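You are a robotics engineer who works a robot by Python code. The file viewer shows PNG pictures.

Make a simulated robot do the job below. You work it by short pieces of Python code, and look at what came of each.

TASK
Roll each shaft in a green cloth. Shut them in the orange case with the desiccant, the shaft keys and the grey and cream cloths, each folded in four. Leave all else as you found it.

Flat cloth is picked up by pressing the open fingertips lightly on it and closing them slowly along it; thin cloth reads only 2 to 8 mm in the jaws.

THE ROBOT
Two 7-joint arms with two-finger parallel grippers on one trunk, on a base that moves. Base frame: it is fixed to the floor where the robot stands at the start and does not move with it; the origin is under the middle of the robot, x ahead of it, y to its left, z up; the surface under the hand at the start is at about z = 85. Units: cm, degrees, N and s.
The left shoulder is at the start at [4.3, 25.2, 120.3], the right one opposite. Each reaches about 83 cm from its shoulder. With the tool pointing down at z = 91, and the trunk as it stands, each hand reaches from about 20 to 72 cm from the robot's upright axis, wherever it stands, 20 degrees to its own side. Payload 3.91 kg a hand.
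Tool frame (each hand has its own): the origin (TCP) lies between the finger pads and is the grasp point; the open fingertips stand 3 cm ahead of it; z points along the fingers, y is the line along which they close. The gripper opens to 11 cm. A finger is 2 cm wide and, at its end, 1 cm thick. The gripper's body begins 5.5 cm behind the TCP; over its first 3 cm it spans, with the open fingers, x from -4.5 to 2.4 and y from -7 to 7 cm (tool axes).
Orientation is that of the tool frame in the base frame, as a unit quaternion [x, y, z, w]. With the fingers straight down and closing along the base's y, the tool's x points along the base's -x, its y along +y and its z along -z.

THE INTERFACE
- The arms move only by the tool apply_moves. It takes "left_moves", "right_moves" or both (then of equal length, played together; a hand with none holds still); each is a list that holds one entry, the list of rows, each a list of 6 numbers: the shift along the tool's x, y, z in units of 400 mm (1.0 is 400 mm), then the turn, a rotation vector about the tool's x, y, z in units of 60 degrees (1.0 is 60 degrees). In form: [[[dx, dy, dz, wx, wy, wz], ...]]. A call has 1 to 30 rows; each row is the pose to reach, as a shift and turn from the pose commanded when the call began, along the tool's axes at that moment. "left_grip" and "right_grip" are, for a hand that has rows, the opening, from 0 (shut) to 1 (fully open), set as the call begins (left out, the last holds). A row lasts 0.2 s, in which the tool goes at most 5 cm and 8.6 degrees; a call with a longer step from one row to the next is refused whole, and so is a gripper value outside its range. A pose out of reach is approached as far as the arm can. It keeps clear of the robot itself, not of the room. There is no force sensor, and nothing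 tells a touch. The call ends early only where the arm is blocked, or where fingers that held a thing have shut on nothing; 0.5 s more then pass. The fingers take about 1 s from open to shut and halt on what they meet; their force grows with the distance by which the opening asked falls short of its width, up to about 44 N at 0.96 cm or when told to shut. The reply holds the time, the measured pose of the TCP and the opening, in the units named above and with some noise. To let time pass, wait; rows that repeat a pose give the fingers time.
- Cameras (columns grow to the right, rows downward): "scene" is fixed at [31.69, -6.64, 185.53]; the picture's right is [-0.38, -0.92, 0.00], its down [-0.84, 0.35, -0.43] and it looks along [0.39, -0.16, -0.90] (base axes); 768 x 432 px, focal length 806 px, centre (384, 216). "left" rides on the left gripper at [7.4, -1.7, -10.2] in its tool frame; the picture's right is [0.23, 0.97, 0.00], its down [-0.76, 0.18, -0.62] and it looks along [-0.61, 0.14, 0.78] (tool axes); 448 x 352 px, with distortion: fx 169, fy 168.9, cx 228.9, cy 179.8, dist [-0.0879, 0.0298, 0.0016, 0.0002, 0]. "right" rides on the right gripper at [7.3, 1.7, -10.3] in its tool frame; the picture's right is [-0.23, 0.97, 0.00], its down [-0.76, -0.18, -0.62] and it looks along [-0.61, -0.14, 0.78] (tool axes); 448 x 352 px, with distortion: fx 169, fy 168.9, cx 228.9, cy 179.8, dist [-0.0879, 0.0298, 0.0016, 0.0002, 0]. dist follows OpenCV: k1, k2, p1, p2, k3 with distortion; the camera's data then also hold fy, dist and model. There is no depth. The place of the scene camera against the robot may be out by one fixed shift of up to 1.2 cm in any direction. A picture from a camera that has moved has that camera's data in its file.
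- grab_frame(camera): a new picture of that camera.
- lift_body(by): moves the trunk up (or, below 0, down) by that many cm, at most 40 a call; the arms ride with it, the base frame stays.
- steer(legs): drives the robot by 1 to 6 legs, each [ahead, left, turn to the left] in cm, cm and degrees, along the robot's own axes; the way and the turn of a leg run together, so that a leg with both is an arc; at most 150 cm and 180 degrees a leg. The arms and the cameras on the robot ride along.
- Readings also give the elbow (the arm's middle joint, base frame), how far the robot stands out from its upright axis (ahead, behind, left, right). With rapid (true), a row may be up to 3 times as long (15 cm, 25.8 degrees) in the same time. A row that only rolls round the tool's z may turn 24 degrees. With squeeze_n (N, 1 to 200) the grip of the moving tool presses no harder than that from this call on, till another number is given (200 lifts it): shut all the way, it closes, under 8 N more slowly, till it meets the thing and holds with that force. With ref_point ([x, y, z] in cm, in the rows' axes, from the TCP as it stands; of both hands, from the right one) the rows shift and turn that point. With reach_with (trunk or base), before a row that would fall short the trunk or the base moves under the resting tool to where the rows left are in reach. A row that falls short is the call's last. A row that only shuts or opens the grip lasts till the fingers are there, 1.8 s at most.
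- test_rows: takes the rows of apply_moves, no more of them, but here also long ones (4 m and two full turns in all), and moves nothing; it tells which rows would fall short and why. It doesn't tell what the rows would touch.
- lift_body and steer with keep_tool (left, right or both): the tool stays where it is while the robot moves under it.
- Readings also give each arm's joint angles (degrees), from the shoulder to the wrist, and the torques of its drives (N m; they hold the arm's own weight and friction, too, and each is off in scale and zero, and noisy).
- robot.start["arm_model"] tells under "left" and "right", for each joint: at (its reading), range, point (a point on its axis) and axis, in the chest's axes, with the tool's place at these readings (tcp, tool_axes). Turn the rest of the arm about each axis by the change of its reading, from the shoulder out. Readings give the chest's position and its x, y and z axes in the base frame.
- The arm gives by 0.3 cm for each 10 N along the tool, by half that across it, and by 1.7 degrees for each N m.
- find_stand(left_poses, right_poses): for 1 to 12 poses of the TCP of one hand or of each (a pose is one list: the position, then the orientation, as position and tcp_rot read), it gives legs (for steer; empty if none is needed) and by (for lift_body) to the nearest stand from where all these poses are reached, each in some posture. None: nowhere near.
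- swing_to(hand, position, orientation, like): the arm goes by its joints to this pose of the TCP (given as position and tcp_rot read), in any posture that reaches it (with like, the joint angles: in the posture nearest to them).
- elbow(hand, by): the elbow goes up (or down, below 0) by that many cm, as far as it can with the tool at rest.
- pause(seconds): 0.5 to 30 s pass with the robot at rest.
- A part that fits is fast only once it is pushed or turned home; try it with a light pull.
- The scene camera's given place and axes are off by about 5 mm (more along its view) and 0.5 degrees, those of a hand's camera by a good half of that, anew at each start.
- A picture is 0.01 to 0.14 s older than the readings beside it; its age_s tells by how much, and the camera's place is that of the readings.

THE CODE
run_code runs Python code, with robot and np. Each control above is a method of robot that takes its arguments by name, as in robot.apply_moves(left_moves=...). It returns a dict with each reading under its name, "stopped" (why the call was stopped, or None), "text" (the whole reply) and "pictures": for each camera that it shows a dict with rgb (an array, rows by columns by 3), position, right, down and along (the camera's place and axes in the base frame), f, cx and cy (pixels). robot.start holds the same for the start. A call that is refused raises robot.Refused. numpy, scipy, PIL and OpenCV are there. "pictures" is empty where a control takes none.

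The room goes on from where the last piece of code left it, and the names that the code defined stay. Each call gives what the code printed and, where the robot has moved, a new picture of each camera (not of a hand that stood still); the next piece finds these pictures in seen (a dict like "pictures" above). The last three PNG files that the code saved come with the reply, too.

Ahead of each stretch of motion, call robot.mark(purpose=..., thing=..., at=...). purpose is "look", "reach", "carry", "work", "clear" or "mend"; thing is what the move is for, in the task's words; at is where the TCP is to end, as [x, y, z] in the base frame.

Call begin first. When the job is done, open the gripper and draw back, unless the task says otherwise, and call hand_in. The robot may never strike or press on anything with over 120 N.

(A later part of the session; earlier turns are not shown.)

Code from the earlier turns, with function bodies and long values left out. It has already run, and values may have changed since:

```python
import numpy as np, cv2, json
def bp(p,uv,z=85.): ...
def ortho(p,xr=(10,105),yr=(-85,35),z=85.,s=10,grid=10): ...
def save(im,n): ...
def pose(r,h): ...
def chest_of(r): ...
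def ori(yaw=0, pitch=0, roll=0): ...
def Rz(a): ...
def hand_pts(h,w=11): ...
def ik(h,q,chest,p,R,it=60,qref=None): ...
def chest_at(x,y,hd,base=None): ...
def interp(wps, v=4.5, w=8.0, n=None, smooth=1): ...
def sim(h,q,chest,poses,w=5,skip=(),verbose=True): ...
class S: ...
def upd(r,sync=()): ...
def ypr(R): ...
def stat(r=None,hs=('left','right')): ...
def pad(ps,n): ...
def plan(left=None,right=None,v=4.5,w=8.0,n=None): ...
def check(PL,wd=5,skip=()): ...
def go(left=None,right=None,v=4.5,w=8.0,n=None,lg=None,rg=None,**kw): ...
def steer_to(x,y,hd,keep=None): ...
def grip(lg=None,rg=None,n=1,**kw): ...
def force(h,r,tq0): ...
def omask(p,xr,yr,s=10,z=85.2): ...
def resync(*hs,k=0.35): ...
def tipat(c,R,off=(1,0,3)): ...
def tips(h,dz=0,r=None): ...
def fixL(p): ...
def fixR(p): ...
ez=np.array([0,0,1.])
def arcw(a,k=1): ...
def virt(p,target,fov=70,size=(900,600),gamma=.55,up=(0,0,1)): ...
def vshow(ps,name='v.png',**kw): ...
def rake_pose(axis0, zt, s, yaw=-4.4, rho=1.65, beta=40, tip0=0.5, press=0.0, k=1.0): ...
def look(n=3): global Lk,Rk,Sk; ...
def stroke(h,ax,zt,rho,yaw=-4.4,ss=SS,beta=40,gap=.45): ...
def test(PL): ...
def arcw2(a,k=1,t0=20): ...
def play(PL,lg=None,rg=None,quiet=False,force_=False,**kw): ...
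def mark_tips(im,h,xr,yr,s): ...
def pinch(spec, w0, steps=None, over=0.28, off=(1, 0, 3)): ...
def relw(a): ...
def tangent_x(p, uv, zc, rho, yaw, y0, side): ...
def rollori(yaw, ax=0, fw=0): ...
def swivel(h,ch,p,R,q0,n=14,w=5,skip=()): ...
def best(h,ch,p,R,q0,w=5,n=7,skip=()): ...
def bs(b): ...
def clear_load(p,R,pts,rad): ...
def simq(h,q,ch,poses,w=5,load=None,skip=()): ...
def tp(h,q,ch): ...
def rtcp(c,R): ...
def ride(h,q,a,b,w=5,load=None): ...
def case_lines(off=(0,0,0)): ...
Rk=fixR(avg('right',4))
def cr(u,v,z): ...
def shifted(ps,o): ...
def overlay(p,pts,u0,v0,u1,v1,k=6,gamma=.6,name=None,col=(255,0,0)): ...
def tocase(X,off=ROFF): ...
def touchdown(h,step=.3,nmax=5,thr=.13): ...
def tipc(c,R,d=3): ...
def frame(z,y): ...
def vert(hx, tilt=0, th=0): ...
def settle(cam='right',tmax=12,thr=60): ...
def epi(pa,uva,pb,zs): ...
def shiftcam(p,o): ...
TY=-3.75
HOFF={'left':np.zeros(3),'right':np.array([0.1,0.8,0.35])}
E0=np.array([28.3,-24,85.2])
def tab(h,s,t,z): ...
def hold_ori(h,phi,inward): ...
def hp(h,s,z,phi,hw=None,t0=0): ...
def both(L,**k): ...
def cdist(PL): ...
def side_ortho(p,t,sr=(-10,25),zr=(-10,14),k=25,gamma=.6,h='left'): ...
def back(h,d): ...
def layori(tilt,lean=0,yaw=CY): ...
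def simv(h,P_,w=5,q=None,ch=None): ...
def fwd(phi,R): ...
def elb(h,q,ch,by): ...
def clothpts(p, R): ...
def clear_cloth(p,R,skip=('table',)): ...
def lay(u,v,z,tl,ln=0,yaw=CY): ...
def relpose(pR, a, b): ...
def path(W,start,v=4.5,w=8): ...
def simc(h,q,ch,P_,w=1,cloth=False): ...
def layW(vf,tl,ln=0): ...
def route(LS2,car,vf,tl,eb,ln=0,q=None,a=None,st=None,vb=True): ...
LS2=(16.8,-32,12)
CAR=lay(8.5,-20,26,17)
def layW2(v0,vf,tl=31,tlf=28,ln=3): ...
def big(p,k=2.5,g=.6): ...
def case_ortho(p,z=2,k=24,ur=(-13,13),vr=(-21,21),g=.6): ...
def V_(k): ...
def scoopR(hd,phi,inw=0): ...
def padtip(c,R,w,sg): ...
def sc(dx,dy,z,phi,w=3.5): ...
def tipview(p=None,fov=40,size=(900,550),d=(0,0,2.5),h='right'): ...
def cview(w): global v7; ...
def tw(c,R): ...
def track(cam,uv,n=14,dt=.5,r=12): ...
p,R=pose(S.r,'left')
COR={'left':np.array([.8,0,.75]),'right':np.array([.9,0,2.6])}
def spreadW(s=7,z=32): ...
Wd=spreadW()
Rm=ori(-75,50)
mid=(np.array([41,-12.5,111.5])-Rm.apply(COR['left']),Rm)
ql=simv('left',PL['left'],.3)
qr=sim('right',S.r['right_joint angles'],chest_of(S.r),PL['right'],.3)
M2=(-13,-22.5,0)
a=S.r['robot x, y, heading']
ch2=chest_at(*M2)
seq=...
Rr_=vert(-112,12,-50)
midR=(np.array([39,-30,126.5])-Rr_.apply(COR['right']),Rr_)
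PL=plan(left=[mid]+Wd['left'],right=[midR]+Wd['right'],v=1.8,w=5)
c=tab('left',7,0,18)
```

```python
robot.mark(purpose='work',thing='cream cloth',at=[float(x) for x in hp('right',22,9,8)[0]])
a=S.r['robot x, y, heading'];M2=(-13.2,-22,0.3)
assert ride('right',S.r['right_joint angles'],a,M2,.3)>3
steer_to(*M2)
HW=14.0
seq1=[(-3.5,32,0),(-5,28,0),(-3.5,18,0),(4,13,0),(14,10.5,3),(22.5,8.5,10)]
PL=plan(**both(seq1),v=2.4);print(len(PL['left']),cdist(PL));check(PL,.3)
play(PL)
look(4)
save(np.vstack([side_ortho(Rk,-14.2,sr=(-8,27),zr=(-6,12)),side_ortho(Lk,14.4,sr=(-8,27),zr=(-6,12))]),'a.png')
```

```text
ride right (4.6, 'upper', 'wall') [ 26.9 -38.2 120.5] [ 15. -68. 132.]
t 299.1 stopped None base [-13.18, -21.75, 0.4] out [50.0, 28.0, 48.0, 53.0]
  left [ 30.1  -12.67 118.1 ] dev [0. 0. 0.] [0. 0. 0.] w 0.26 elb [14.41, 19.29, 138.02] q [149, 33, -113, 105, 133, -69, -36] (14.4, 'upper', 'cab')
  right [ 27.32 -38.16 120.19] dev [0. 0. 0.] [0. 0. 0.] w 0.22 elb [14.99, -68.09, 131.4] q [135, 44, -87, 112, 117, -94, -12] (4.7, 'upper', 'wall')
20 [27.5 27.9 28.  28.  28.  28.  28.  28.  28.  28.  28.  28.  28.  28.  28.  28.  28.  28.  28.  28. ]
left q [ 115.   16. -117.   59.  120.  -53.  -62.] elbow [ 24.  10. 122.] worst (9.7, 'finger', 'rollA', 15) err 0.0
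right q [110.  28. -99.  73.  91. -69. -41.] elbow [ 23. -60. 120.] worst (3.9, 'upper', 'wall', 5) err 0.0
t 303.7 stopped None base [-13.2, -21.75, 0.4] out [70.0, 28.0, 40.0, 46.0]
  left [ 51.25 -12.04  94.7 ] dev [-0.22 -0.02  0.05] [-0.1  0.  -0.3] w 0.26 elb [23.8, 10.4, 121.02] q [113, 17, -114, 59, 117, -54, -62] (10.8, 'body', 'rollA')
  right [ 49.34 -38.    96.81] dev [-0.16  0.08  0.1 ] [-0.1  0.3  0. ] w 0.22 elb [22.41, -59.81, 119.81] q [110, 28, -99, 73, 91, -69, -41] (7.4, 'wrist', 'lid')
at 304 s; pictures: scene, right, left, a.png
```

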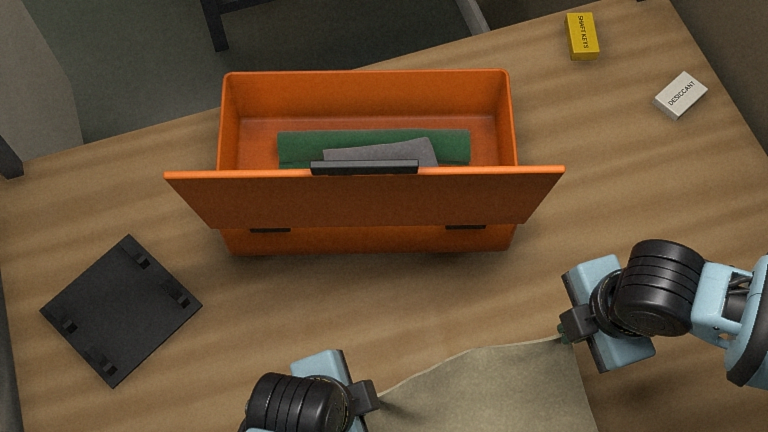

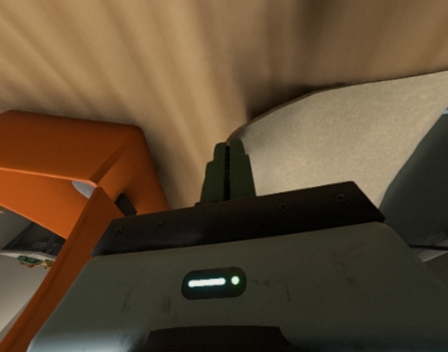

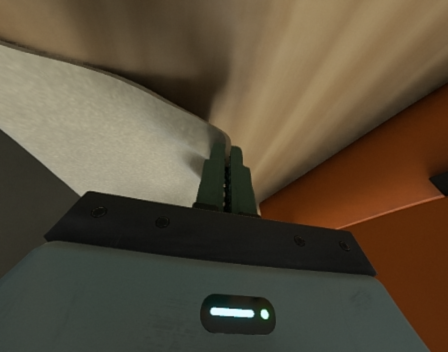

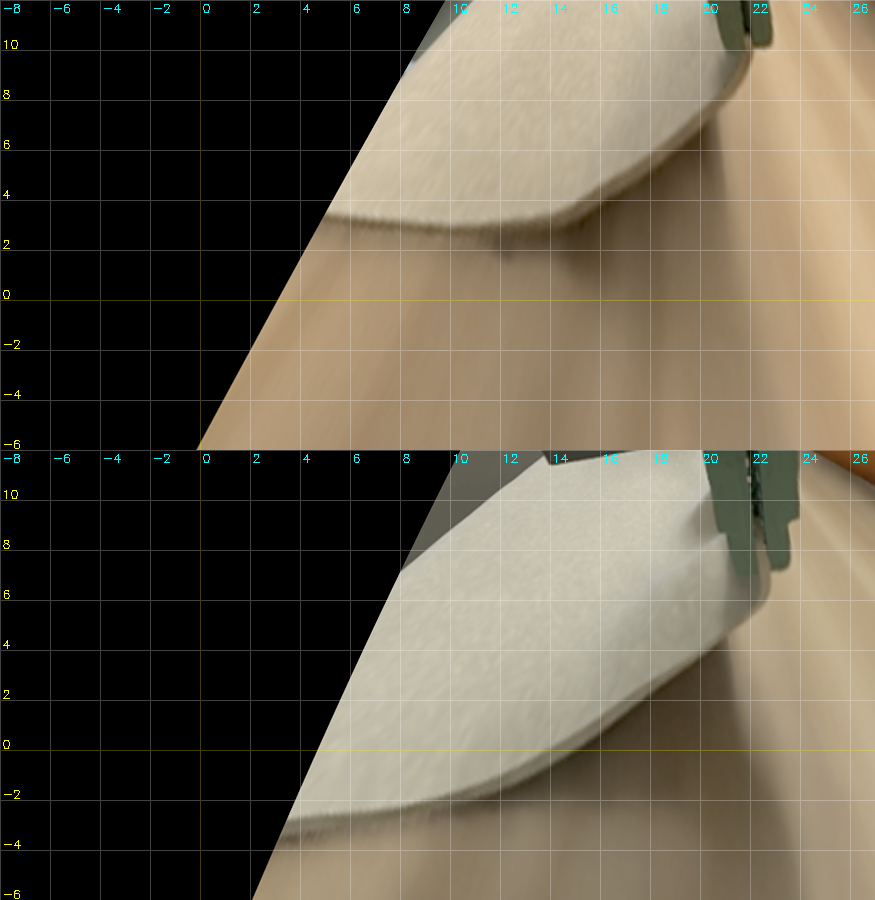

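```python
def tb(P): return Rz(-TY).apply(np.array(P)-E0)
for p,uvs in((Rk,[(445,71),(380,81),(330,88)]),(Lk,[(3,42),(60,58),(110,73)])):
    print([tb(bp(p,uv,85.5+(0.35 if p is Rk else 0))[0]-(HOFF['right'] if p is Rk else 0)).round(1) for uv in uvs])
WL=[hp('left',*a_,t0=t_) for a_,t_ in zip([(17,11,14),(11,11.5,30),(5,8.5,55),(2,5.2,68)],(0,.3,.7,1.0))]
WR=[hp('right',*a_,t0=t_) for a_,t_ in zip([(17,11,14),(11,11.5,30),(5,8.5,55),(2,5.2,68)],(0,.3,.7,1.0))]
PL=plan(left=WL,right=WR,v=2.6,w=7);print(len(PL['left']),cdist(PL));check(PL,.3)
robot.mark(purpose='work',thing='cream cloth',at=[float(x) for x in PL['right'][-1][0]])
play(PL)
look(4);Rs=dict(Rk);Rs['position']=np.array(Rk['position'])-HOFF['right']
save(np.vstack([side_ortho(Rs,-13.6,sr=(-10,20),zr=(-6,10),k=30),side_ortho(Lk,15.8,sr=(-10,20),zr=(-6,10),k=30)]),'a.png')
print(tb(Rs['position']),tb(Lk['position']))
```

```text
[array([  2.8, -13.8,   0.3]), array([  7.6, -14. ,   0.3]), array([ 12.2, -14.1,   0.3])]
[array([ 6.3, 16.1,  0.3]), array([ 9.2, 15.9,  0.3]), array([12.5, 15.3,  0.3])]
11 [28. 28. 28. 28. 28. 28. 28. 28. 28. 28. 28.]
left q [  97.   42. -127.  130.  -26.  -69.   28.] elbow [ 16.  24. 113.] worst (5.6, 'body', 'table', 10) err 0.0
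right q [  93.   35. -126.  136.  -17.  -99.   27.] elbow [ 19. -64. 110.] worst (5.1, 'upper', 'wall', 5) err 0.0
t 306.6 stopped None base [-13.2, -21.75, 0.4] out [47.0, 28.0, 54.0, 51.0]
  left [30.25 -9.65 90.85] dev [-0.1  -0.02  0.09] [-0.   0.3  0.2] w 0.26 elb [15.21, 24.91, 111.4] q [93, 44, -122, 130, -25, -68, 24] (5.8, 'body', 'table')
  right [ 26.94 -35.59  91.84] dev [-0.14  0.02  0.08] [ 0.3  0.1 -0.1] w 0.22 elb [18.0, -64.72, 109.7] q [91, 36, -123, 136, -18, -99, 25] (8.1, 'body', 'table')
[ -9.77 -21.09   8.36] [-6.19 24.82  7.09]
at 307 s; pictures: scene, right, left, a.png
```

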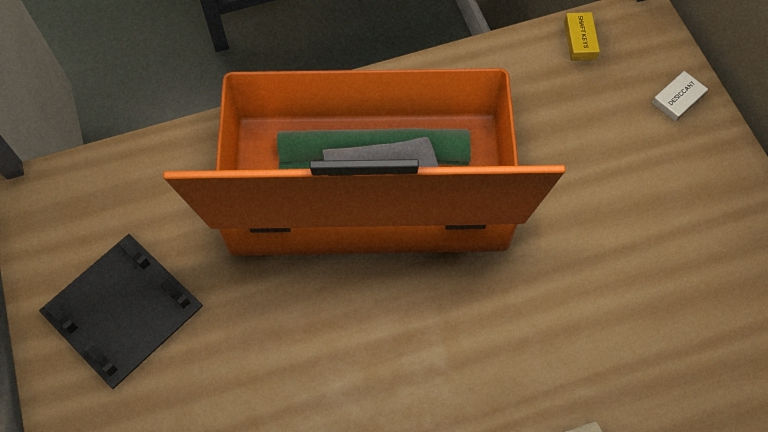

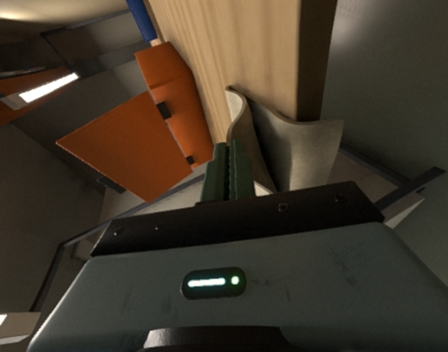

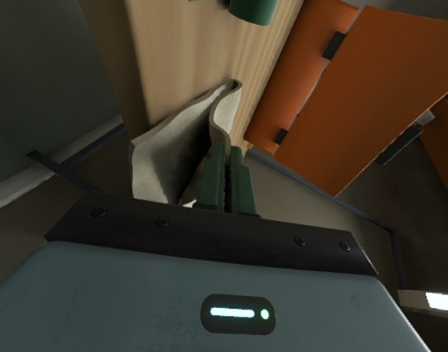

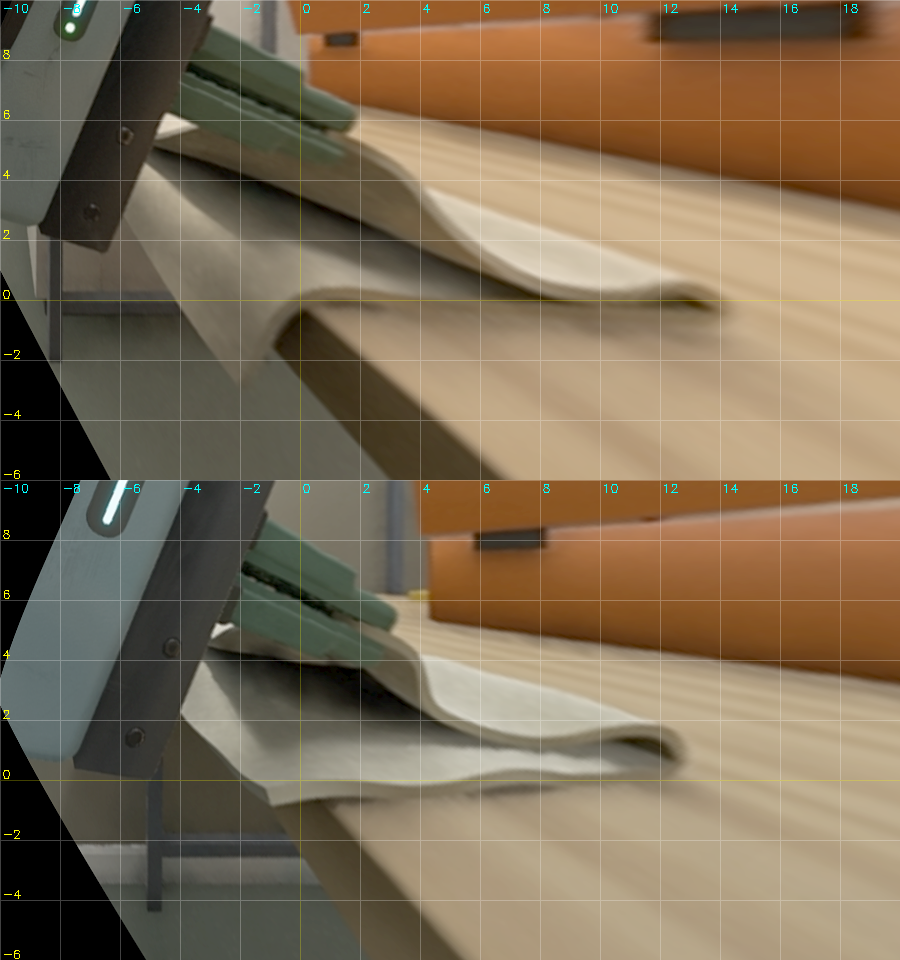

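```python
WL=[hp('left',0.2,3.7,73,hw=14.05,t0=1.2),hp('left',-1.3,2.4,78,hw=14.05,t0=1.35)]
WR=[hp('right',-.8,3.3,73,hw=14.05,t0=1.2),hp('right',-3.0,1.6,78,hw=14.05,t0=1.35)]
PL=plan(left=WL,right=WR,v=1.6,w=7);print(len(PL['left']),cdist(PL));check(PL,2.2)
robot.mark(purpose='work',thing='cream cloth',at=[float(x) for x in PL['right'][-1][0]])
play(PL)
look(4);Rs=dict(Rk);Rs['position']=np.array(Rk['position'])-HOFF['right']
save(np.vstack([side_ortho(Rs,-13.3,sr=(-10,20),zr=(-6,8),k=30),side_ortho(Lk,15.8,sr=(-10,20),zr=(-6,8),k=30)]),'a.png')
print(tb(Rs['position']),tb(Lk['position']))
```

```text
5 [28.  28.1 28.1 28.1 28.2]
left q [  83.   43. -126.  126.  -46.  -76.   28.] elbow [ 14.  24. 107.] worst (5.9, 'body', 'table', 0) err 0.0
right q [  81.   29. -132.  130.  -37. -111.   27.] elbow [ 17. -61. 104.] worst (8.6, 'body', 'table', 0) err 0.0
t 308.2 stopped None base [-13.2, -21.75, 0.4] out [43.0, 28.0, 54.0, 51.0]
  left [26.97 -9.05 87.89] dev [-0.07 -0.04  0.09] [ 0.1 -0.1  0.2] w 0.26 elb [12.99, 24.6, 106.71] q [82, 44, -124, 126, -47, -76, 26] (7.3, 'body', 'table')
  right [ 21.87 -34.94  87.74] dev [-0.11  0.04  0.03] [-0.1 -0.3 -0.2] w 0.22 elb [11.18, -65.0, 99.89] q [66, 37, -116, 130, -47, -101, 15] (7.6, 'upper', 'wall')
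[-15.12 -20.73   2.59] [-9.63 25.22  2.84]
at 308 s; pictures: scene, right, left, a.png
```

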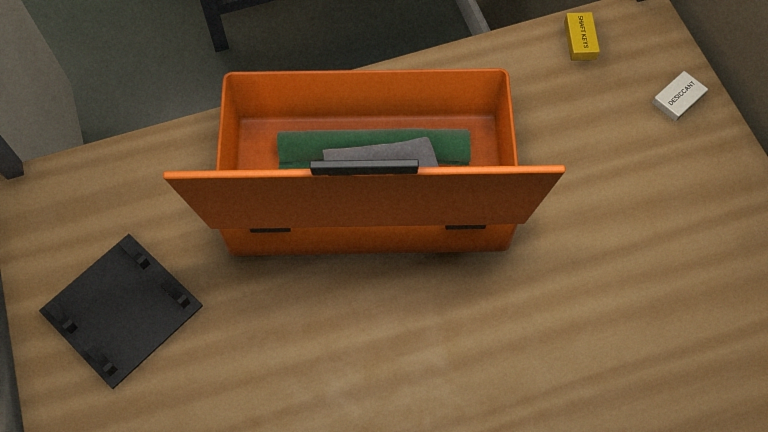

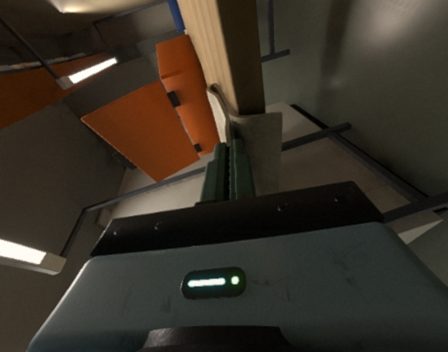

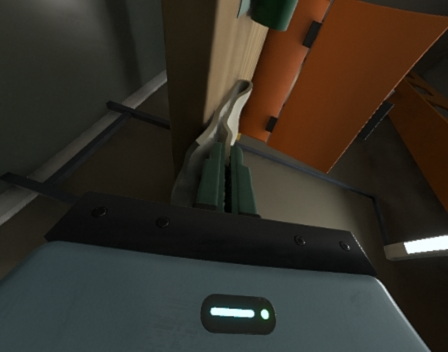

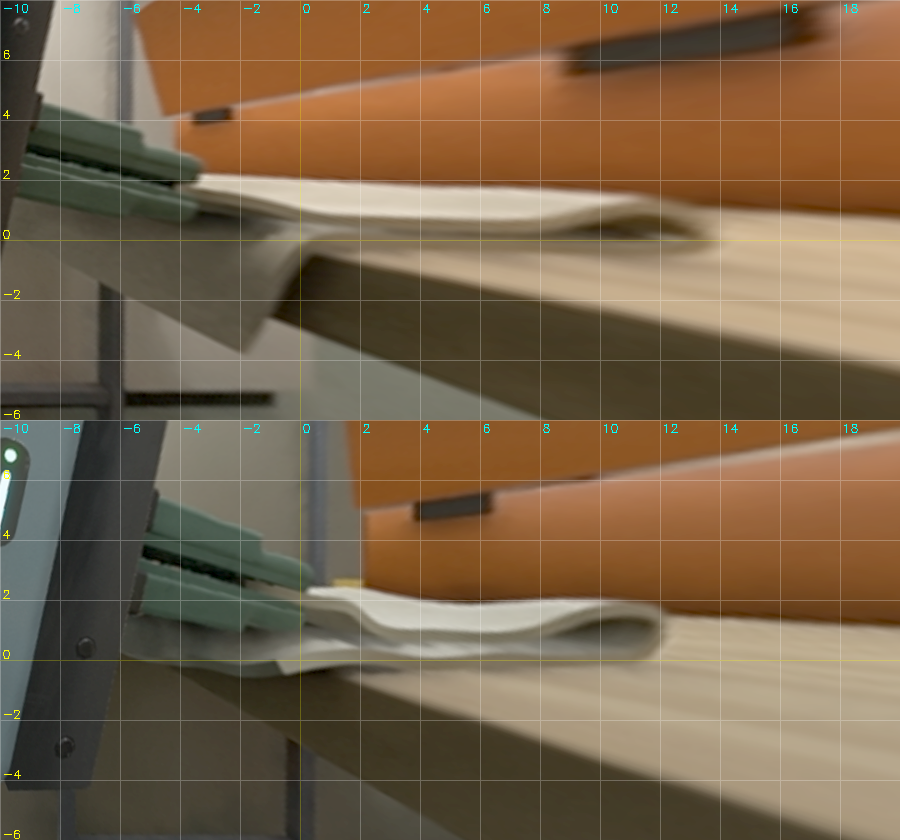

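```python
Rp=ori(180+TY-3.5);cpin=tab('right',4.8,1.2,0)
WR=[back('right',2.2),(tab('right',-4.5,-10,6.5),fwd(64,ori(98,8))),(tab('right',0,-5,12.5),fwd(26,ori(125,4))),(tipc(cpin+ez*9,Rp),Rp)]
WL=[back('left',3.3),(tab('left',-3,18,8),fwd(62,ori(-88,25))),(tab('left',2,22,17),ori(-62,52))]
PA=plan(left=WL[:1],right=WR[:1],v=1.9)
c0=dict(S.cmd)
for h in PA: S.cmd[h]=PA[h][-1]
PB=plan(left=WL[1:],right=WR[1:]);S.cmd.update(c0)
PL={h:PA[h]+PB[h] for h in PA}
check({'right':PL['right']},5);ql=simv('left',PL['left'],2);test(PL)
ride('left',ql,S.r['robot x, y, heading'],LS2,2)
```

```text
right q [ 99.  13. -83.  92.  80. -95. -95.] elbow [ 24. -52. 115.] worst (7.5, 'upper', 'wall', 0) err 0.0
0 [26. -8. 88.] [81, 45, -125, 128, -49, -76, 26] 0.0 (8.8, 'body', 'table') 33
1 [24. -8. 88.] [80, 47, -127, 131, -50, -78, 25] 0.0 (10.4, 'body', 'table') 32
2 [25. -7. 90.] [86, 51, -126, 134, -44, -71, 26] 0.0 (10.1, 'body', 'table') 30
3 [26. -7. 91.] [91, 55, -126, 137, -36, -63, 27] 0.0 (9.8, 'finger', 'rollA') 29
4 [26. -6. 93.] [98, 58, -126, 139, -28, -55, 26] 0.0 (9.4, 'finger', 'rollA') 28
5 [27. -6. 94.] [101, 60, -126, 140, -21, -50, 28] 0.0 (9.1, 'finger', 'rollA') 28
6 [27. -5. 95.] [104, 62, -125, 140, -15, -46, 29] 0.0 (8.9, 'finger', 'rollA') 28
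7 [28. -5. 95.] [107, 63, -125, 140, -8, -42, 30] 0.0 (8.8, 'finger', 'rollA') 28
8 [28. -5. 96.] [111, 64, -125, 139, -1, -38, 31] 0.0 (8.8, 'finger', 'rollA') 28
9 [29. -4. 97.] [115, 65, -126, 138, 7, -34, 31] 0.0 (8.9, 'finger', 'rollA') 29
10 [29. -4. 98.] [119, 66, -127, 137, 15, -30, 30] 0.0 (9.0, 'finger', 'rollA') 29
11 [30. -4. 98.] [124, 66, -130, 135, 24, -25, 29] 0.0 (9.2, 'finger', 'rollA') 30
12 [30. -3. 99.] [129, 65, -133, 134, 33, -21, 27] 0.0 (9.5, 'finger', 'rollA') 31
13 [ 30.  -3. 100.] [136, 63, -139, 132, 43, -16, 25] 0.0 (9.8, 'finger', 'rollA') 32
14 [ 31.  -3. 101.] [143, 60, -147, 130, 54, -9, 22] 0.0 (10.2, 'finger', 'rollA') 33
15 [ 31.  -2. 101.] [145, 60, -147, 127, 90, -8, -8] 0.0 (10.6, 'finger', 'rollA') 34
16 [ 32.  -2. 102.] [140, 64, -139, 125, 110, -15, -25] 0.0 (11.1, 'finger', 'rollA') 35
every row is in reach
   ride left (2.8, 'upper', 'cab') [ 56.7  -3.6 102.4] [ 25.  25. 127.]
at 308 s; pictures: scene
```

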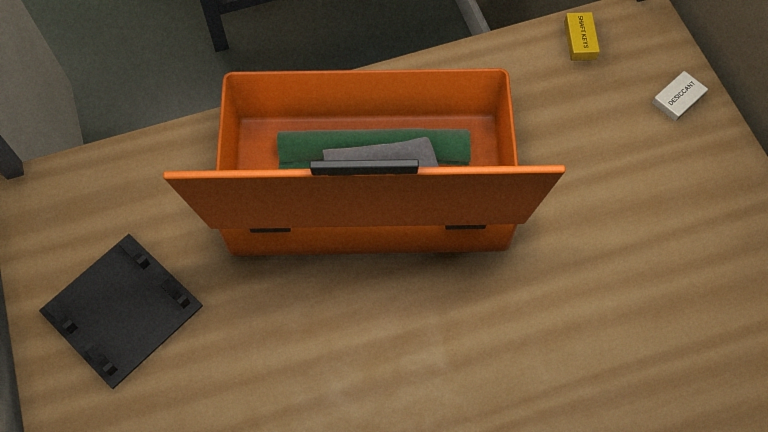

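```python
for end in [(tab('left',3,17,15),ori(-55,58)),(tab('left',4,18,16),ori(-45,50)),(tab('left',2,17,15),ori(-40,42)),(tab('left',2,16,16),fwd(30,ori(-70,35)))]:
    WL=[back('left',3.3),(tab('left',-2,16.5,7.5),fwd(60,ori(-85,20))),end]
    P_=path(WL,S.cmd['left'],3,6);q=S.r['left_joint angles'];m=99;j=0
    for p,R in P_:
        q0_=np.array(q);q,ep,er=ik('left',q,chest_of(S.r),p,R);m=min(m,abs(q[5]));j=max(j,q[3])
    print(q.round(),round(m),round(j));ride('left',q,S.r['robot x, y, heading'],LS2,2)
```

```text
[ 116.   61. -118.  128.   41.  -17.   43.] 17 139
   ride left (1.2, 'upper', 'cab') [ 58.3  -8.4 100.4] [ 28.  25. 121.]
[ 114.   60. -109.  130.   48.  -35.   45.] 35 139
   ride left (1.2, 'upper', 'cab') [ 59.2  -7.3 101.4] [ 29.  24. 121.]
[ 110.   57. -103.  133.   50.  -49.   50.] 49 140
   ride left (1.3, 'upper', 'cab') [ 57.3  -8.6 100.4] [ 30.  24. 120.]
[ 121.   58. -119.  134.   35.  -32.   24.] 32 139
   ride left (1.3, 'upper', 'cab') [ 57.5  -9.5 101.4] [ 30.  24. 123.]
at 308 s; pictures: none, as the robot has not moved
```

```python
WL=[back('left',3.3),(tab('left',-2,16.5,7.5),fwd(60,ori(-85,20))),(tab('left',2,19,15),ori(-48,46))]
PA=plan(left=WL[:1],right=WR[:1],v=1.9)
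c0=dict(S.cmd)
for h in PA: S.cmd[h]=PA[h][-1]
PB=plan(left=WL[1:],right=WR[1:]);S.cmd.update(c0)
PL={h:PA[h]+PB[h] for h in PA}
check(PL,5);test(PL)
robot.mark(purpose='clear',thing='cream cloth',at=[float(x) for x in WR[0][0]])
grip(1.7,2.0,quiet=True)
play(PA,quiet=True)
robot.mark(purpose='reach',thing='cream cloth',at=[float(x) for x in WR[-1][0]])
play(PB,rg=8)
look(4)
save(np.hstack([ortho(Rk,(20,46),(-44,-4),86.2,s=18,grid=2),ortho(Lk,(20,46),(-44,-4),85.8,s=18,grid=2)]),'a.png')
vshow([(Lk,tab('left',5,5,0))],'v.png',fov=70,size=(900,500))
```

```text
left q [ 117.   62. -113.  131.   55.  -35.   37.] elbow [  9.  32. 121.] worst (8.1, 'finger', 'rollA', 10) err 0.0
right q [ 99.  13. -83.  92.  80. -95. -95.] elbow [ 24. -52. 115.] worst (7.5, 'upper', 'wall', 0) err 0.0
every row is in reach
t 313.3 stopped None base [-13.2, -21.75, 0.4] out [56.0, 28.0, 60.0, 36.0]
  left [ 31.47  -5.24 100.28] dev [-0.07 -0.07  0.08] [-0.2 -0.   0.1] w 1.66 elb [8.5, 31.79, 120.0] q [112, 63, -107, 132, 56, -37, 35] (9.6, 'finger', 'rollA')
  right [ 33.09 -22.29  97.59] dev [-0.18  0.03  0.04] [0.  0.3 0. ] w 8.0 elb [23.9, -51.59, 113.2] q [96, 13, -80, 92, 78, -98, -95] (16.2, 'finger', 'rollA')
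at 313 s; pictures: scene, right, left, a.png, v.png
```

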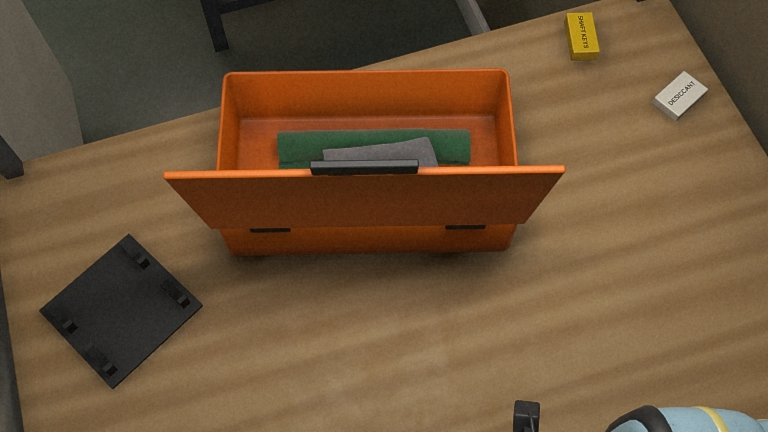

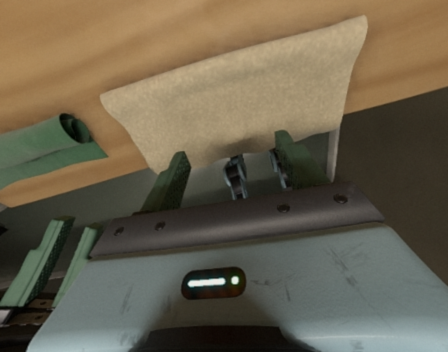

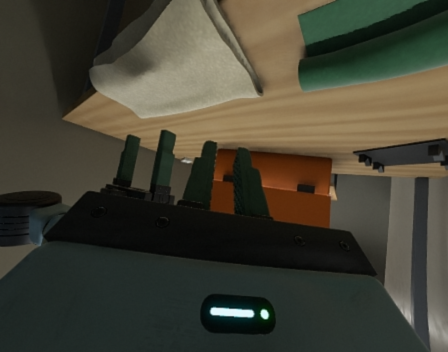

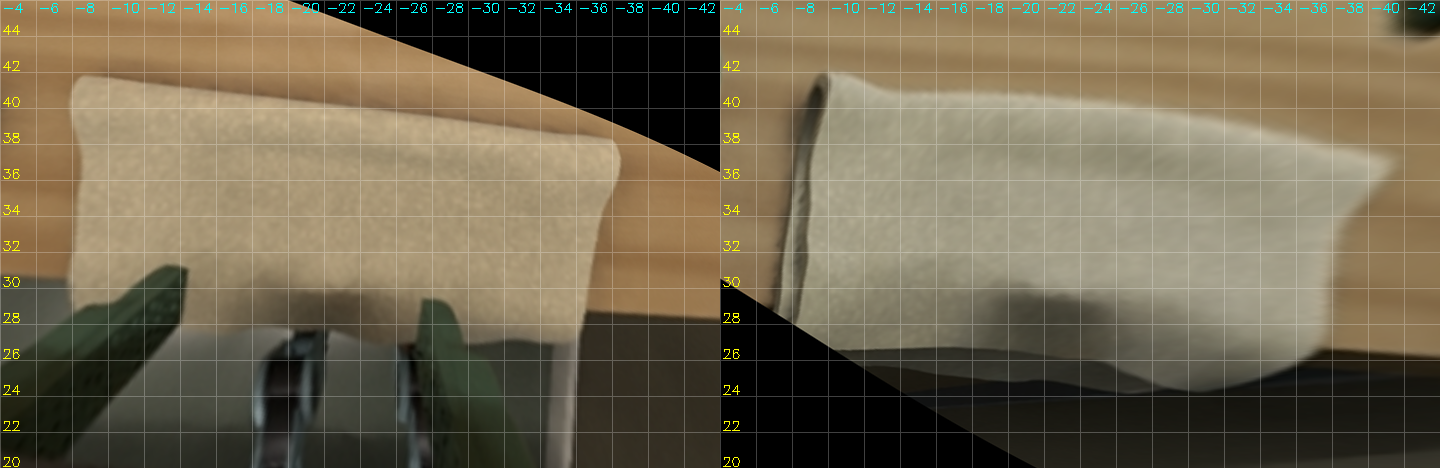

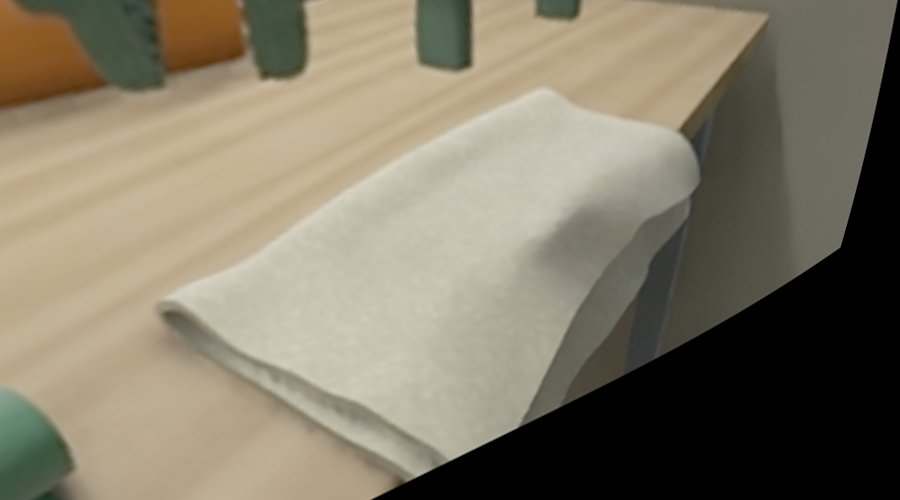

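```python
Rp=ori(180-7);cp=np.array([32.85,-22.6,86.1])
robot.mark(purpose='reach',thing='cream cloth',at=[float(x) for x in tipc(cp,Rp)])
go(right=[(tipc(cp+ez*1.2,Rp),Rp)],v=3.5,quiet=True)
zc=pinch({'right':(cp,Rp,(0,0,0))},8,steps=[6.5,5.0,3.4,1.9,0],over=.2,off=(0,0,3))
look(4)
vshow([(Lk,tab('left',4,3,1)),(Rk,tab('left',6,1,1))],'v.png',fov=70,size=(900,500))
```

```text
contact {'right': np.float64(86.03)} {'right': np.float64(0.13000000000000966)}
t 323.9 stopped None base [-13.2, -21.75, 0.4] out [56.0, 28.0, 60.0, 36.0]
  right [ 32.72 -22.53  89.01] dev [-0.13  0.07  0.18] [-0.  -0.1  0. ] w 0.93 elb [22.7, -51.7, 108.79] q [89, 13, -85, 90, 70, -90, -97] (9.4, 'body', 'table')
at 324 s; pictures: scene, right, v.png
```

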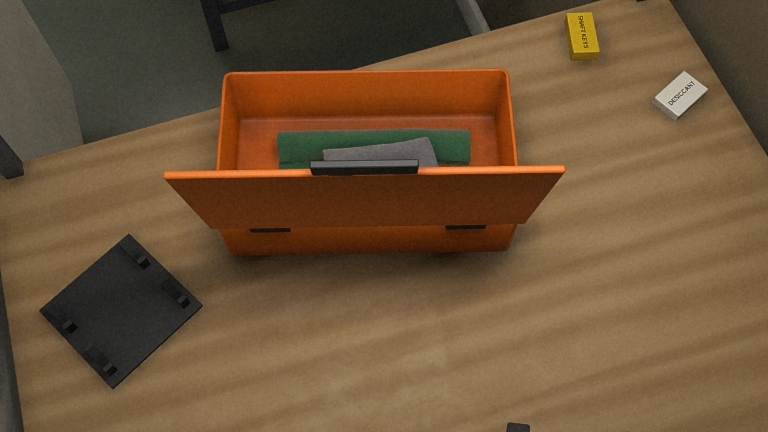

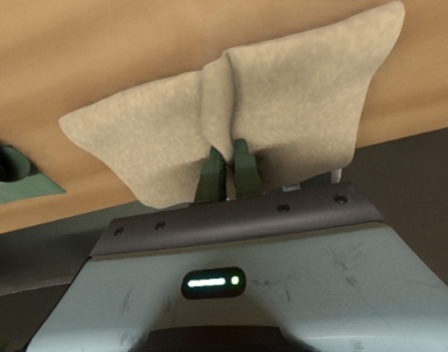

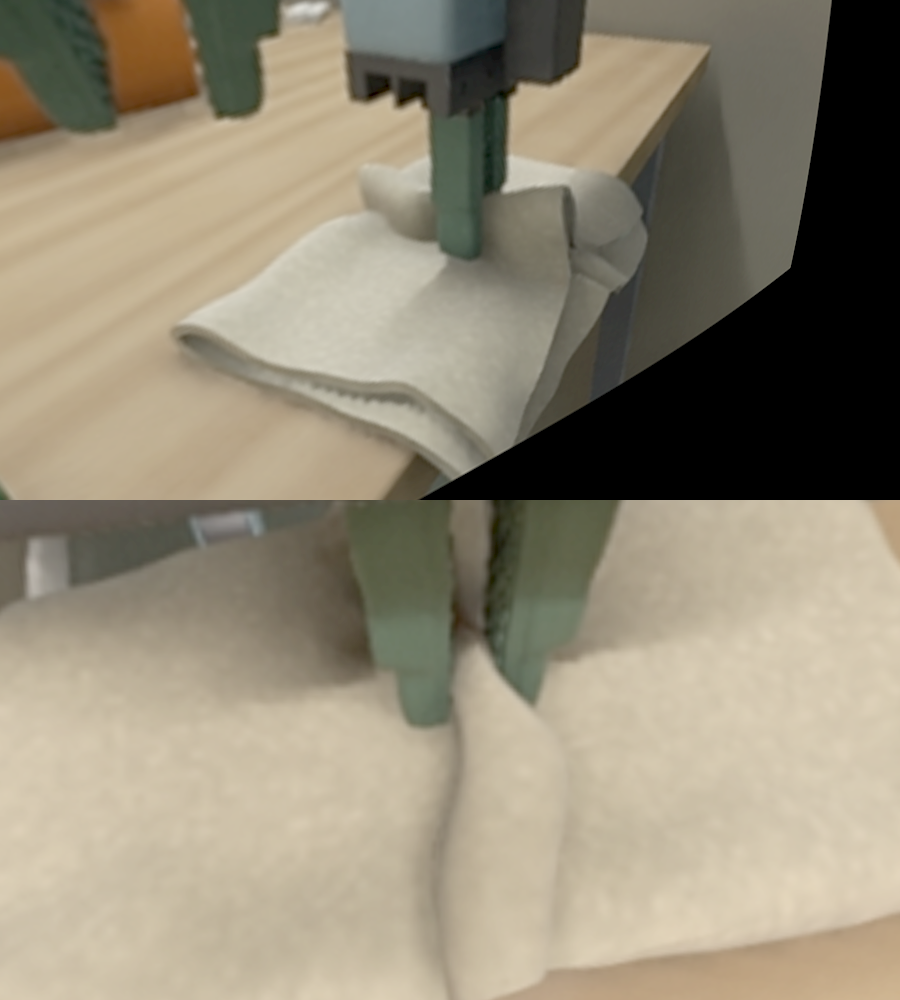

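```python
W=[(tipc(tab('right',6.8,1,3.2),Rp),Rp),(tipc(tab('right',9,1,9),Rp),Rp),(tipc(tab('right',9.5,1,15),Rp),Rp)]
robot.mark(purpose='work',thing='cream cloth',at=[float(x) for x in W[-1][0]])
PL=plan(right=W,v=2.2);check(PL,1);play(PL)
look(5)
save(np.hstack([side_ortho(Lk,1.5,sr=(-2,22),zr=(-2,20),k=28,gamma=.55),virt(Rk,tab('left',9,1,9),fov=60,size=(700,616))['rgb']]),'a.png');print(tb(Lk['position']))
```

```text
right q [ 103.   10.  -76.   81.   81. -101. -103.] elbow [ 25. -50. 117.] worst (10.8, 'body', 'table', 0) err 0.0
t 326.2 stopped None base [-13.2, -21.75, 0.4] out [61.0, 28.0, 61.0, 36.0]
  right [ 37.86 -22.77 103.62] dev [-0.09  0.05  0.07] [-0.1 -0.2  0. ] w 0.9 elb [24.7, -50.1, 117.01] q [103, 10, -76, 82, 81, -102, -103] (15.4, 'cam', 'lid')
[-7.98 26.77 16.56]
at 326 s; pictures: scene, right, a.png
```

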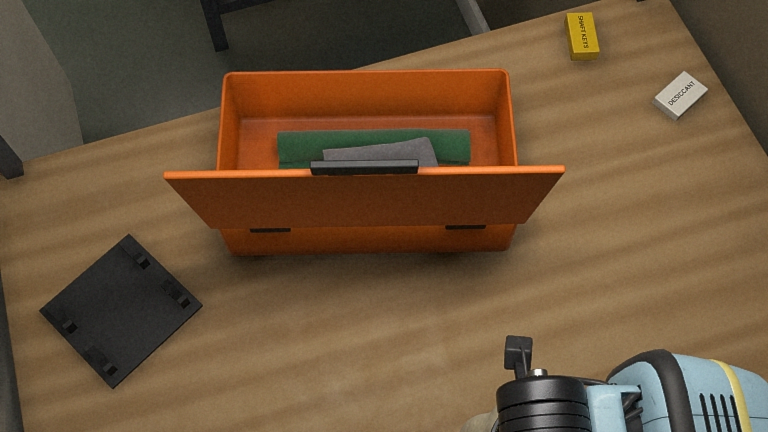

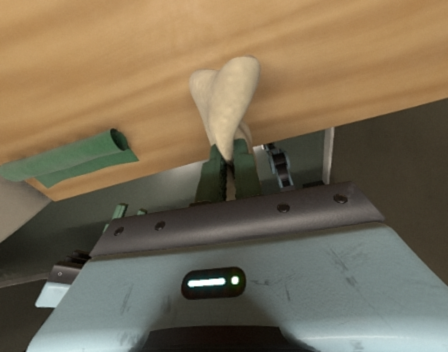

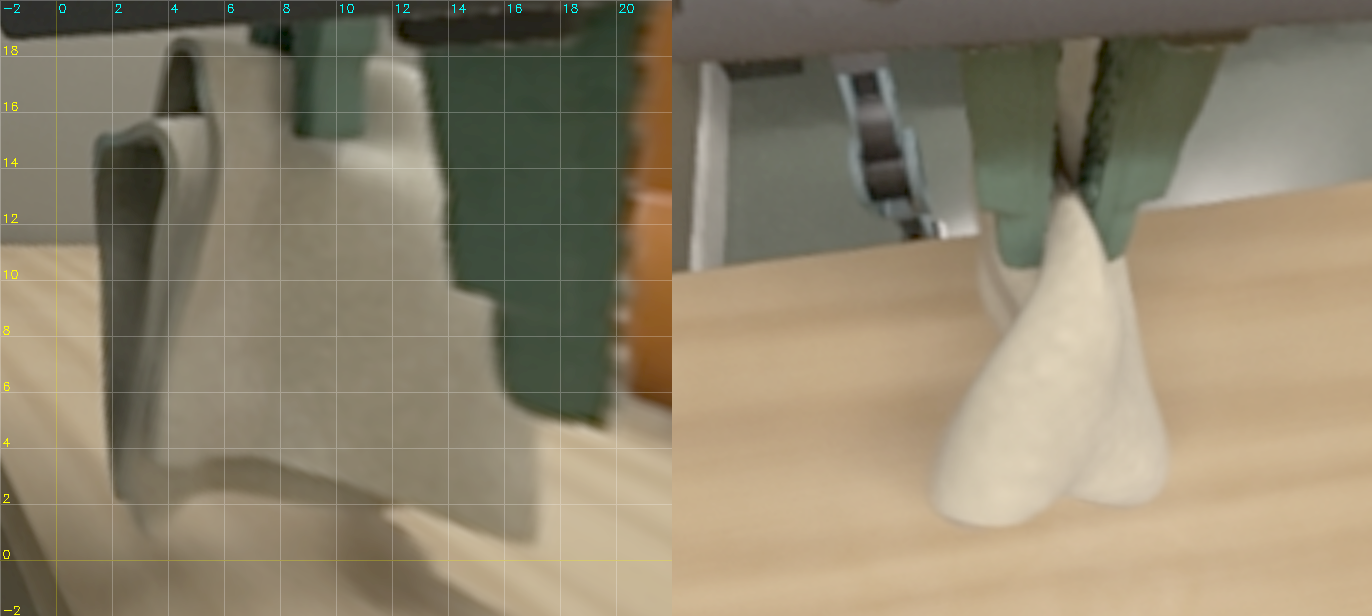

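```python
a=S.r['robot x, y, heading'];LS2=(17.2,-31.8,12.6)
for end in [([38,-8,101],ori(-25,40)),([40,-6,100],ori(-15,35)),([36,-10,100],ori(-10,35)),([42,-8,99],ori(-20,40))]:
    P_=path([(np.array(end[0],float),end[1])],S.cmd['left'],3,6);ql=sim('left',S.r['left_joint angles'],chest_of(S.r),P_,2);ride('left',ql,a,LS2,2)
c0=relpose(CAR,a,LS2);q=sim('right',S.r['right_joint angles'],chest_of(S.r),path([c0],S.cmd['right']),1);ride('right',q,a,LS2,1)
```

```text
left q [ 111.   47. -101.  122.   51.  -58.   62.] elbow [ 16.  26. 120.] worst (9.3, 'finger', 'rollA', 0) err 0.0
   ride left (2.6, 'upper', 'cab') [ 64.1  -7.4 101.3] [ 35.  21. 121.]
left q [ 112.   44. -101.  116.   55.  -63.   67.] elbow [ 17.  25. 121.] worst (8.2, 'finger', 'rollA', 5) err 0.0
   ride left (3.2, 'upper', 'cab') [ 65.6  -5.  100.3] [ 37.  20. 121.]
left q [110.  38. -99. 122.  51. -74.  81.] elbow [ 19.  22. 120.] worst (9.2, 'finger', 'rollA', 1) err 0.0
   ride left (5.1, 'upper', 'cab') [ 62.6  -9.7 100.3] [ 39.  18. 120.]
left q [ 109.   42. -101.  113.   49.  -57.   64.] elbow [ 18.  24. 119.] worst (8.1, 'finger', 'rollA', 3) err 0.0
   ride left (3.8, 'upper', 'cab') [68.  -6.5 99.3] [ 37.  19. 119.]
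right q [ 106.   43.  -62.   75.   88.  -99. -114.] elbow [ 18. -68. 120.] worst (5.4, 'upper', 'wall', 7) err 0.0
   ride right (5.5, 'upper', 'wall') [ 81.8 -47.8 114.7] [ 57. -70. 120.]
at 326 s; pictures: none, as the robot has not moved
```

```python
CAR=lay(8.5,-20,26.3,17);c0=relpose(CAR,a,LS2)
PL=plan(right=[c0],left=[(np.array([35.5,-9.5,100.]),ori(-12,35))],v=3.5,w=6);check(PL,2)
robot.mark(purpose='carry',thing='cream cloth',at=[float(x) for x in lay(-2.6,-7.5,4.4,28)[0]])
play(PL)
assert ride('right',S.r['right_joint angles'],a,LS2,1)>3.5 and ride('left',S.r['left_joint angles'],a,LS2,2.2)>3.5
steer_to(*LS2)
top=lay(-1.2,-2,26,26,2)
PL=plan(right=[top],v=3.2,w=6);check(PL,1);print(min(clear_cloth(*x) for x in PL['right']))
play(PL)
look(4);save(big(Rk),'a.png')
W=[lay(-1.6,2,21,31,3),lay(-2.0,4.0,16.6,33,3),lay(-2.3,2.2,14,33,3),lay(-2.6,-2.2,11.2,32,3),lay(-2.8,-5.8,7.6,30,3),lay(-2.8,-7.5,4.6,28,3)]
q=simv('right',path(W,top,3),1)
```

```text
left q [ 110.   40. -100.  124.   51.  -73.   79.] elbow [ 18.  23. 120.] worst (9.2, 'finger', 'rollA', 2) err 0.0
right q [ 107.   43.  -62.   75.   88. -100. -114.] elbow [ 18. -68. 120.] worst (5.5, 'upper', 'wall', 9) err 0.0
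t 329.1 stopped None base [-13.2, -21.75, 0.4] out [65.0, 28.0, 51.0, 54.0]
  left [ 35.37  -9.44 100.09] dev [-0.13  0.06  0.09] [-0.3 -0.2 -0. ] w 1.66 elb [18.31, 22.68, 119.9] q [110, 40, -99, 124, 50, -73, 79] (9.3, 'upper', 'cab')
  right [ 46.6  -51.18 114.71] dev [-0.17  0.03  0.06] [-0.2 -0.3 -0. ] w 0.77 elb [17.8, -67.7, 120.3] q [106, 43, -62, 76, 88, -99, -113] (5.4, 'upper', 'wall')
   ride right (5.4, 'upper', 'wall') [ 81.6 -47.8 114.9] [ 57. -70. 120.]
   ride left (4.4, 'upper', 'cab') [ 61.8  -9.4 100.2] [ 38.  19. 120.]
t 331.7 stopped None base [18.07, -31.96, 13.0] out [65.0, 28.0, 51.0, 54.0]
  left [ 62.48  -9.25 100.07] dev [0. 0. 0.] [0. 0. 0.] w 1.66 elb [38.78, 18.5, 119.91] q [110, 40, -99, 124, 50, -73, 79] (5.9, 'upper', 'cab')
  right [ 82.5  -47.5  114.65] dev [0. 0. 0.] [0. 0. 0.] w 0.77 elb [57.99, -69.71, 120.4] q [107, 43, -62, 76, 88, -100, -113] (5.9, 'upper', 'wall')
right q [105.  24. -63.  76.  85. -88. -97.] elbow [ 61. -60. 119.] worst (7.1, 'upper', 'wall', 0) err 0.0
(1.9, 'lid')
t 333.6 stopped None base [18.1, -31.96, 13.0] out [66.0, 28.0, 51.0, 45.0]
  right [ 79.49 -28.08 114.19] dev [-0.04 -0.01  0.02] [-0.2 -0.2 -0.1] w 0.77 elb [61.0, -59.5, 119.29] q [105, 24, -62, 76, 84, -88, -96] (8.5, 'fore', 'lid')
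0 [ 80. -26. 112.] [103, 23, -63, 75, 83, -84, -97] 0.0 (7.3, 'fore', 'lid') 54
1 [ 80. -25. 110.] [100, 22, -63, 74, 82, -80, -98] 0.0 (6.2, 'fore', 'lid') 55
2 [ 81. -24. 107.] [98, 21, -64, 73, 80, -76, -99] 0.0 (5.3, 'fore', 'lid') 55
3 [ 81. -23. 105.] [95, 20, -64, 72, 79, -73, -100] 0.0 (4.4, 'fore', 'lid') 55
4 [ 80. -24. 102.] [92, 23, -65, 76, 78, -71, -99] 0.0 (4.5, 'fore', 'lid') 54
5 [ 79. -26. 101.] [90, 27, -65, 81, 77, -71, -98] 0.0 (4.9, 'fore', 'lid') 53
6 [ 78. -28.  99.] [88, 30, -65, 86, 77, -70, -98] 0.0 (5.1, 'body', 'lid') 51
7 [ 77. -30.  97.] [86, 33, -66, 89, 76, -69, -98] 0.0 (4.6, 'body', 'lid') 50
8 [ 77. -31.  95.] [83, 36, -66, 91, 76, -68, -98] 0.0 (3.7, 'body', 'cnear') 49
9 [ 76. -33.  93.] [81, 37, -67, 91, 75, -68, -99] 0.0 (1.9, 'body', 'cright') 49
at 334 s; pictures: scene, right, left, a.png
```

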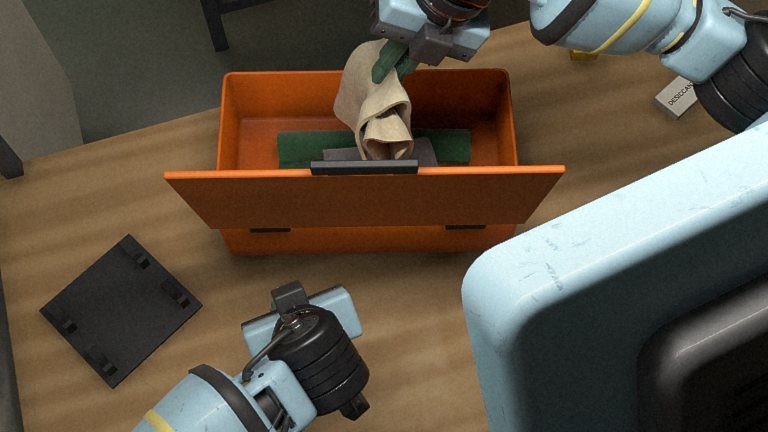

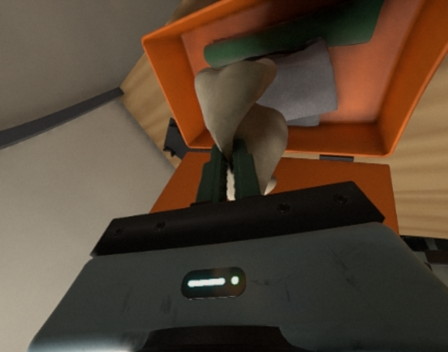

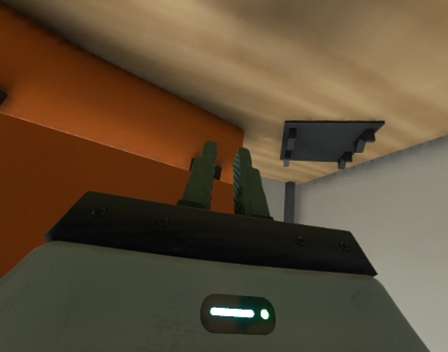

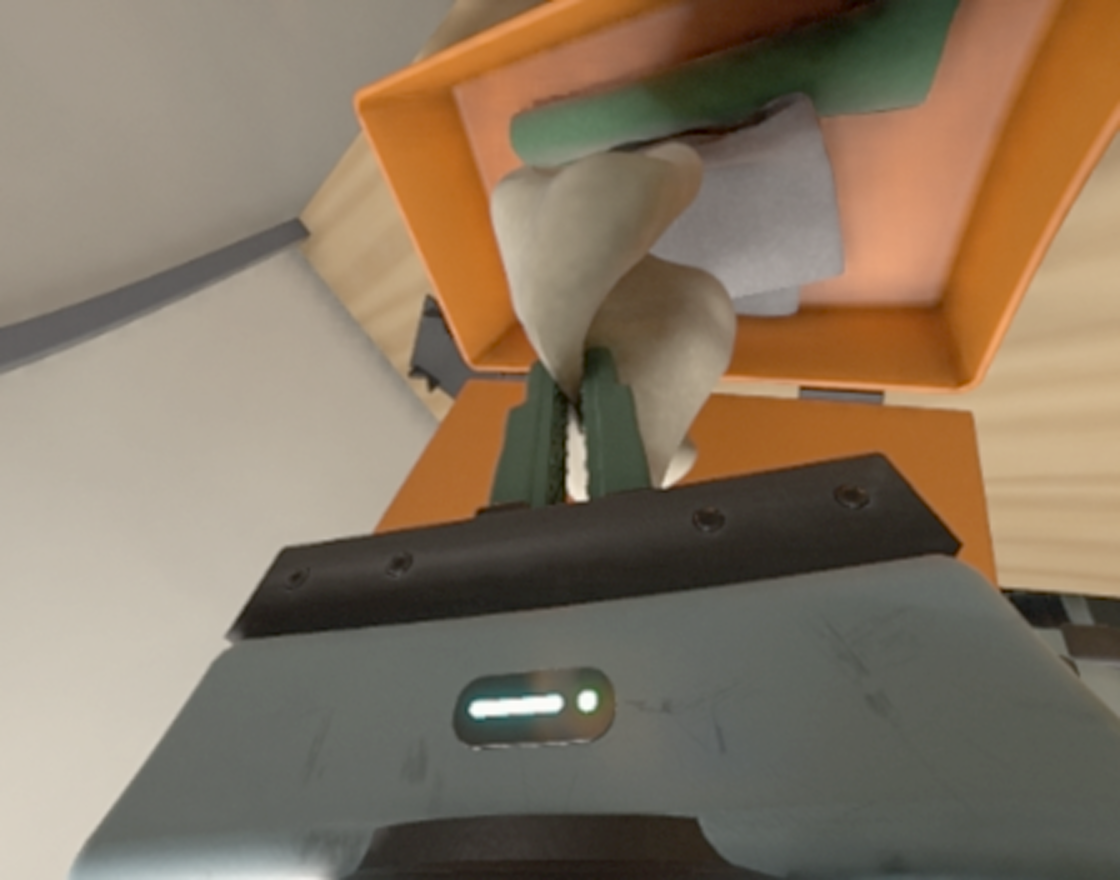

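```python
W=[lay(-1.6,4,22.5,31,3),lay(-2.0,7.0,18,34,3),lay(-2.3,5.5,14.8,34,3),lay(-2.6,0,11.8,33,3),lay(-2.8,-4.8,8,31,3),lay(-2.8,-7.0,4.7,28,3)]
PL=plan(right=W[:4],v=2.3,w=6);check(PL,1);play(PL)
look(4);save(big(Rk),'a.png')
```

```text
right q [ 89.  27. -65.  82.  77. -69. -98.] elbow [ 59. -61. 111.] worst (3.1, 'fore', 'lid', 5) err 0.0
t 338.6 stopped None base [18.1, -31.97, 13.0] out [66.0, 28.0, 51.0, 46.0]
  right [ 78.89 -26.03  99.81] dev [-0.   -0.02  0.02] [ 0.  -0.2 -0.2] w 0.77 elb [59.21, -61.4, 110.5] q [88, 27, -65, 82, 76, -69, -98] (4.7, 'fore', 'lid')
at 339 s; pictures: scene, right, a.png
```

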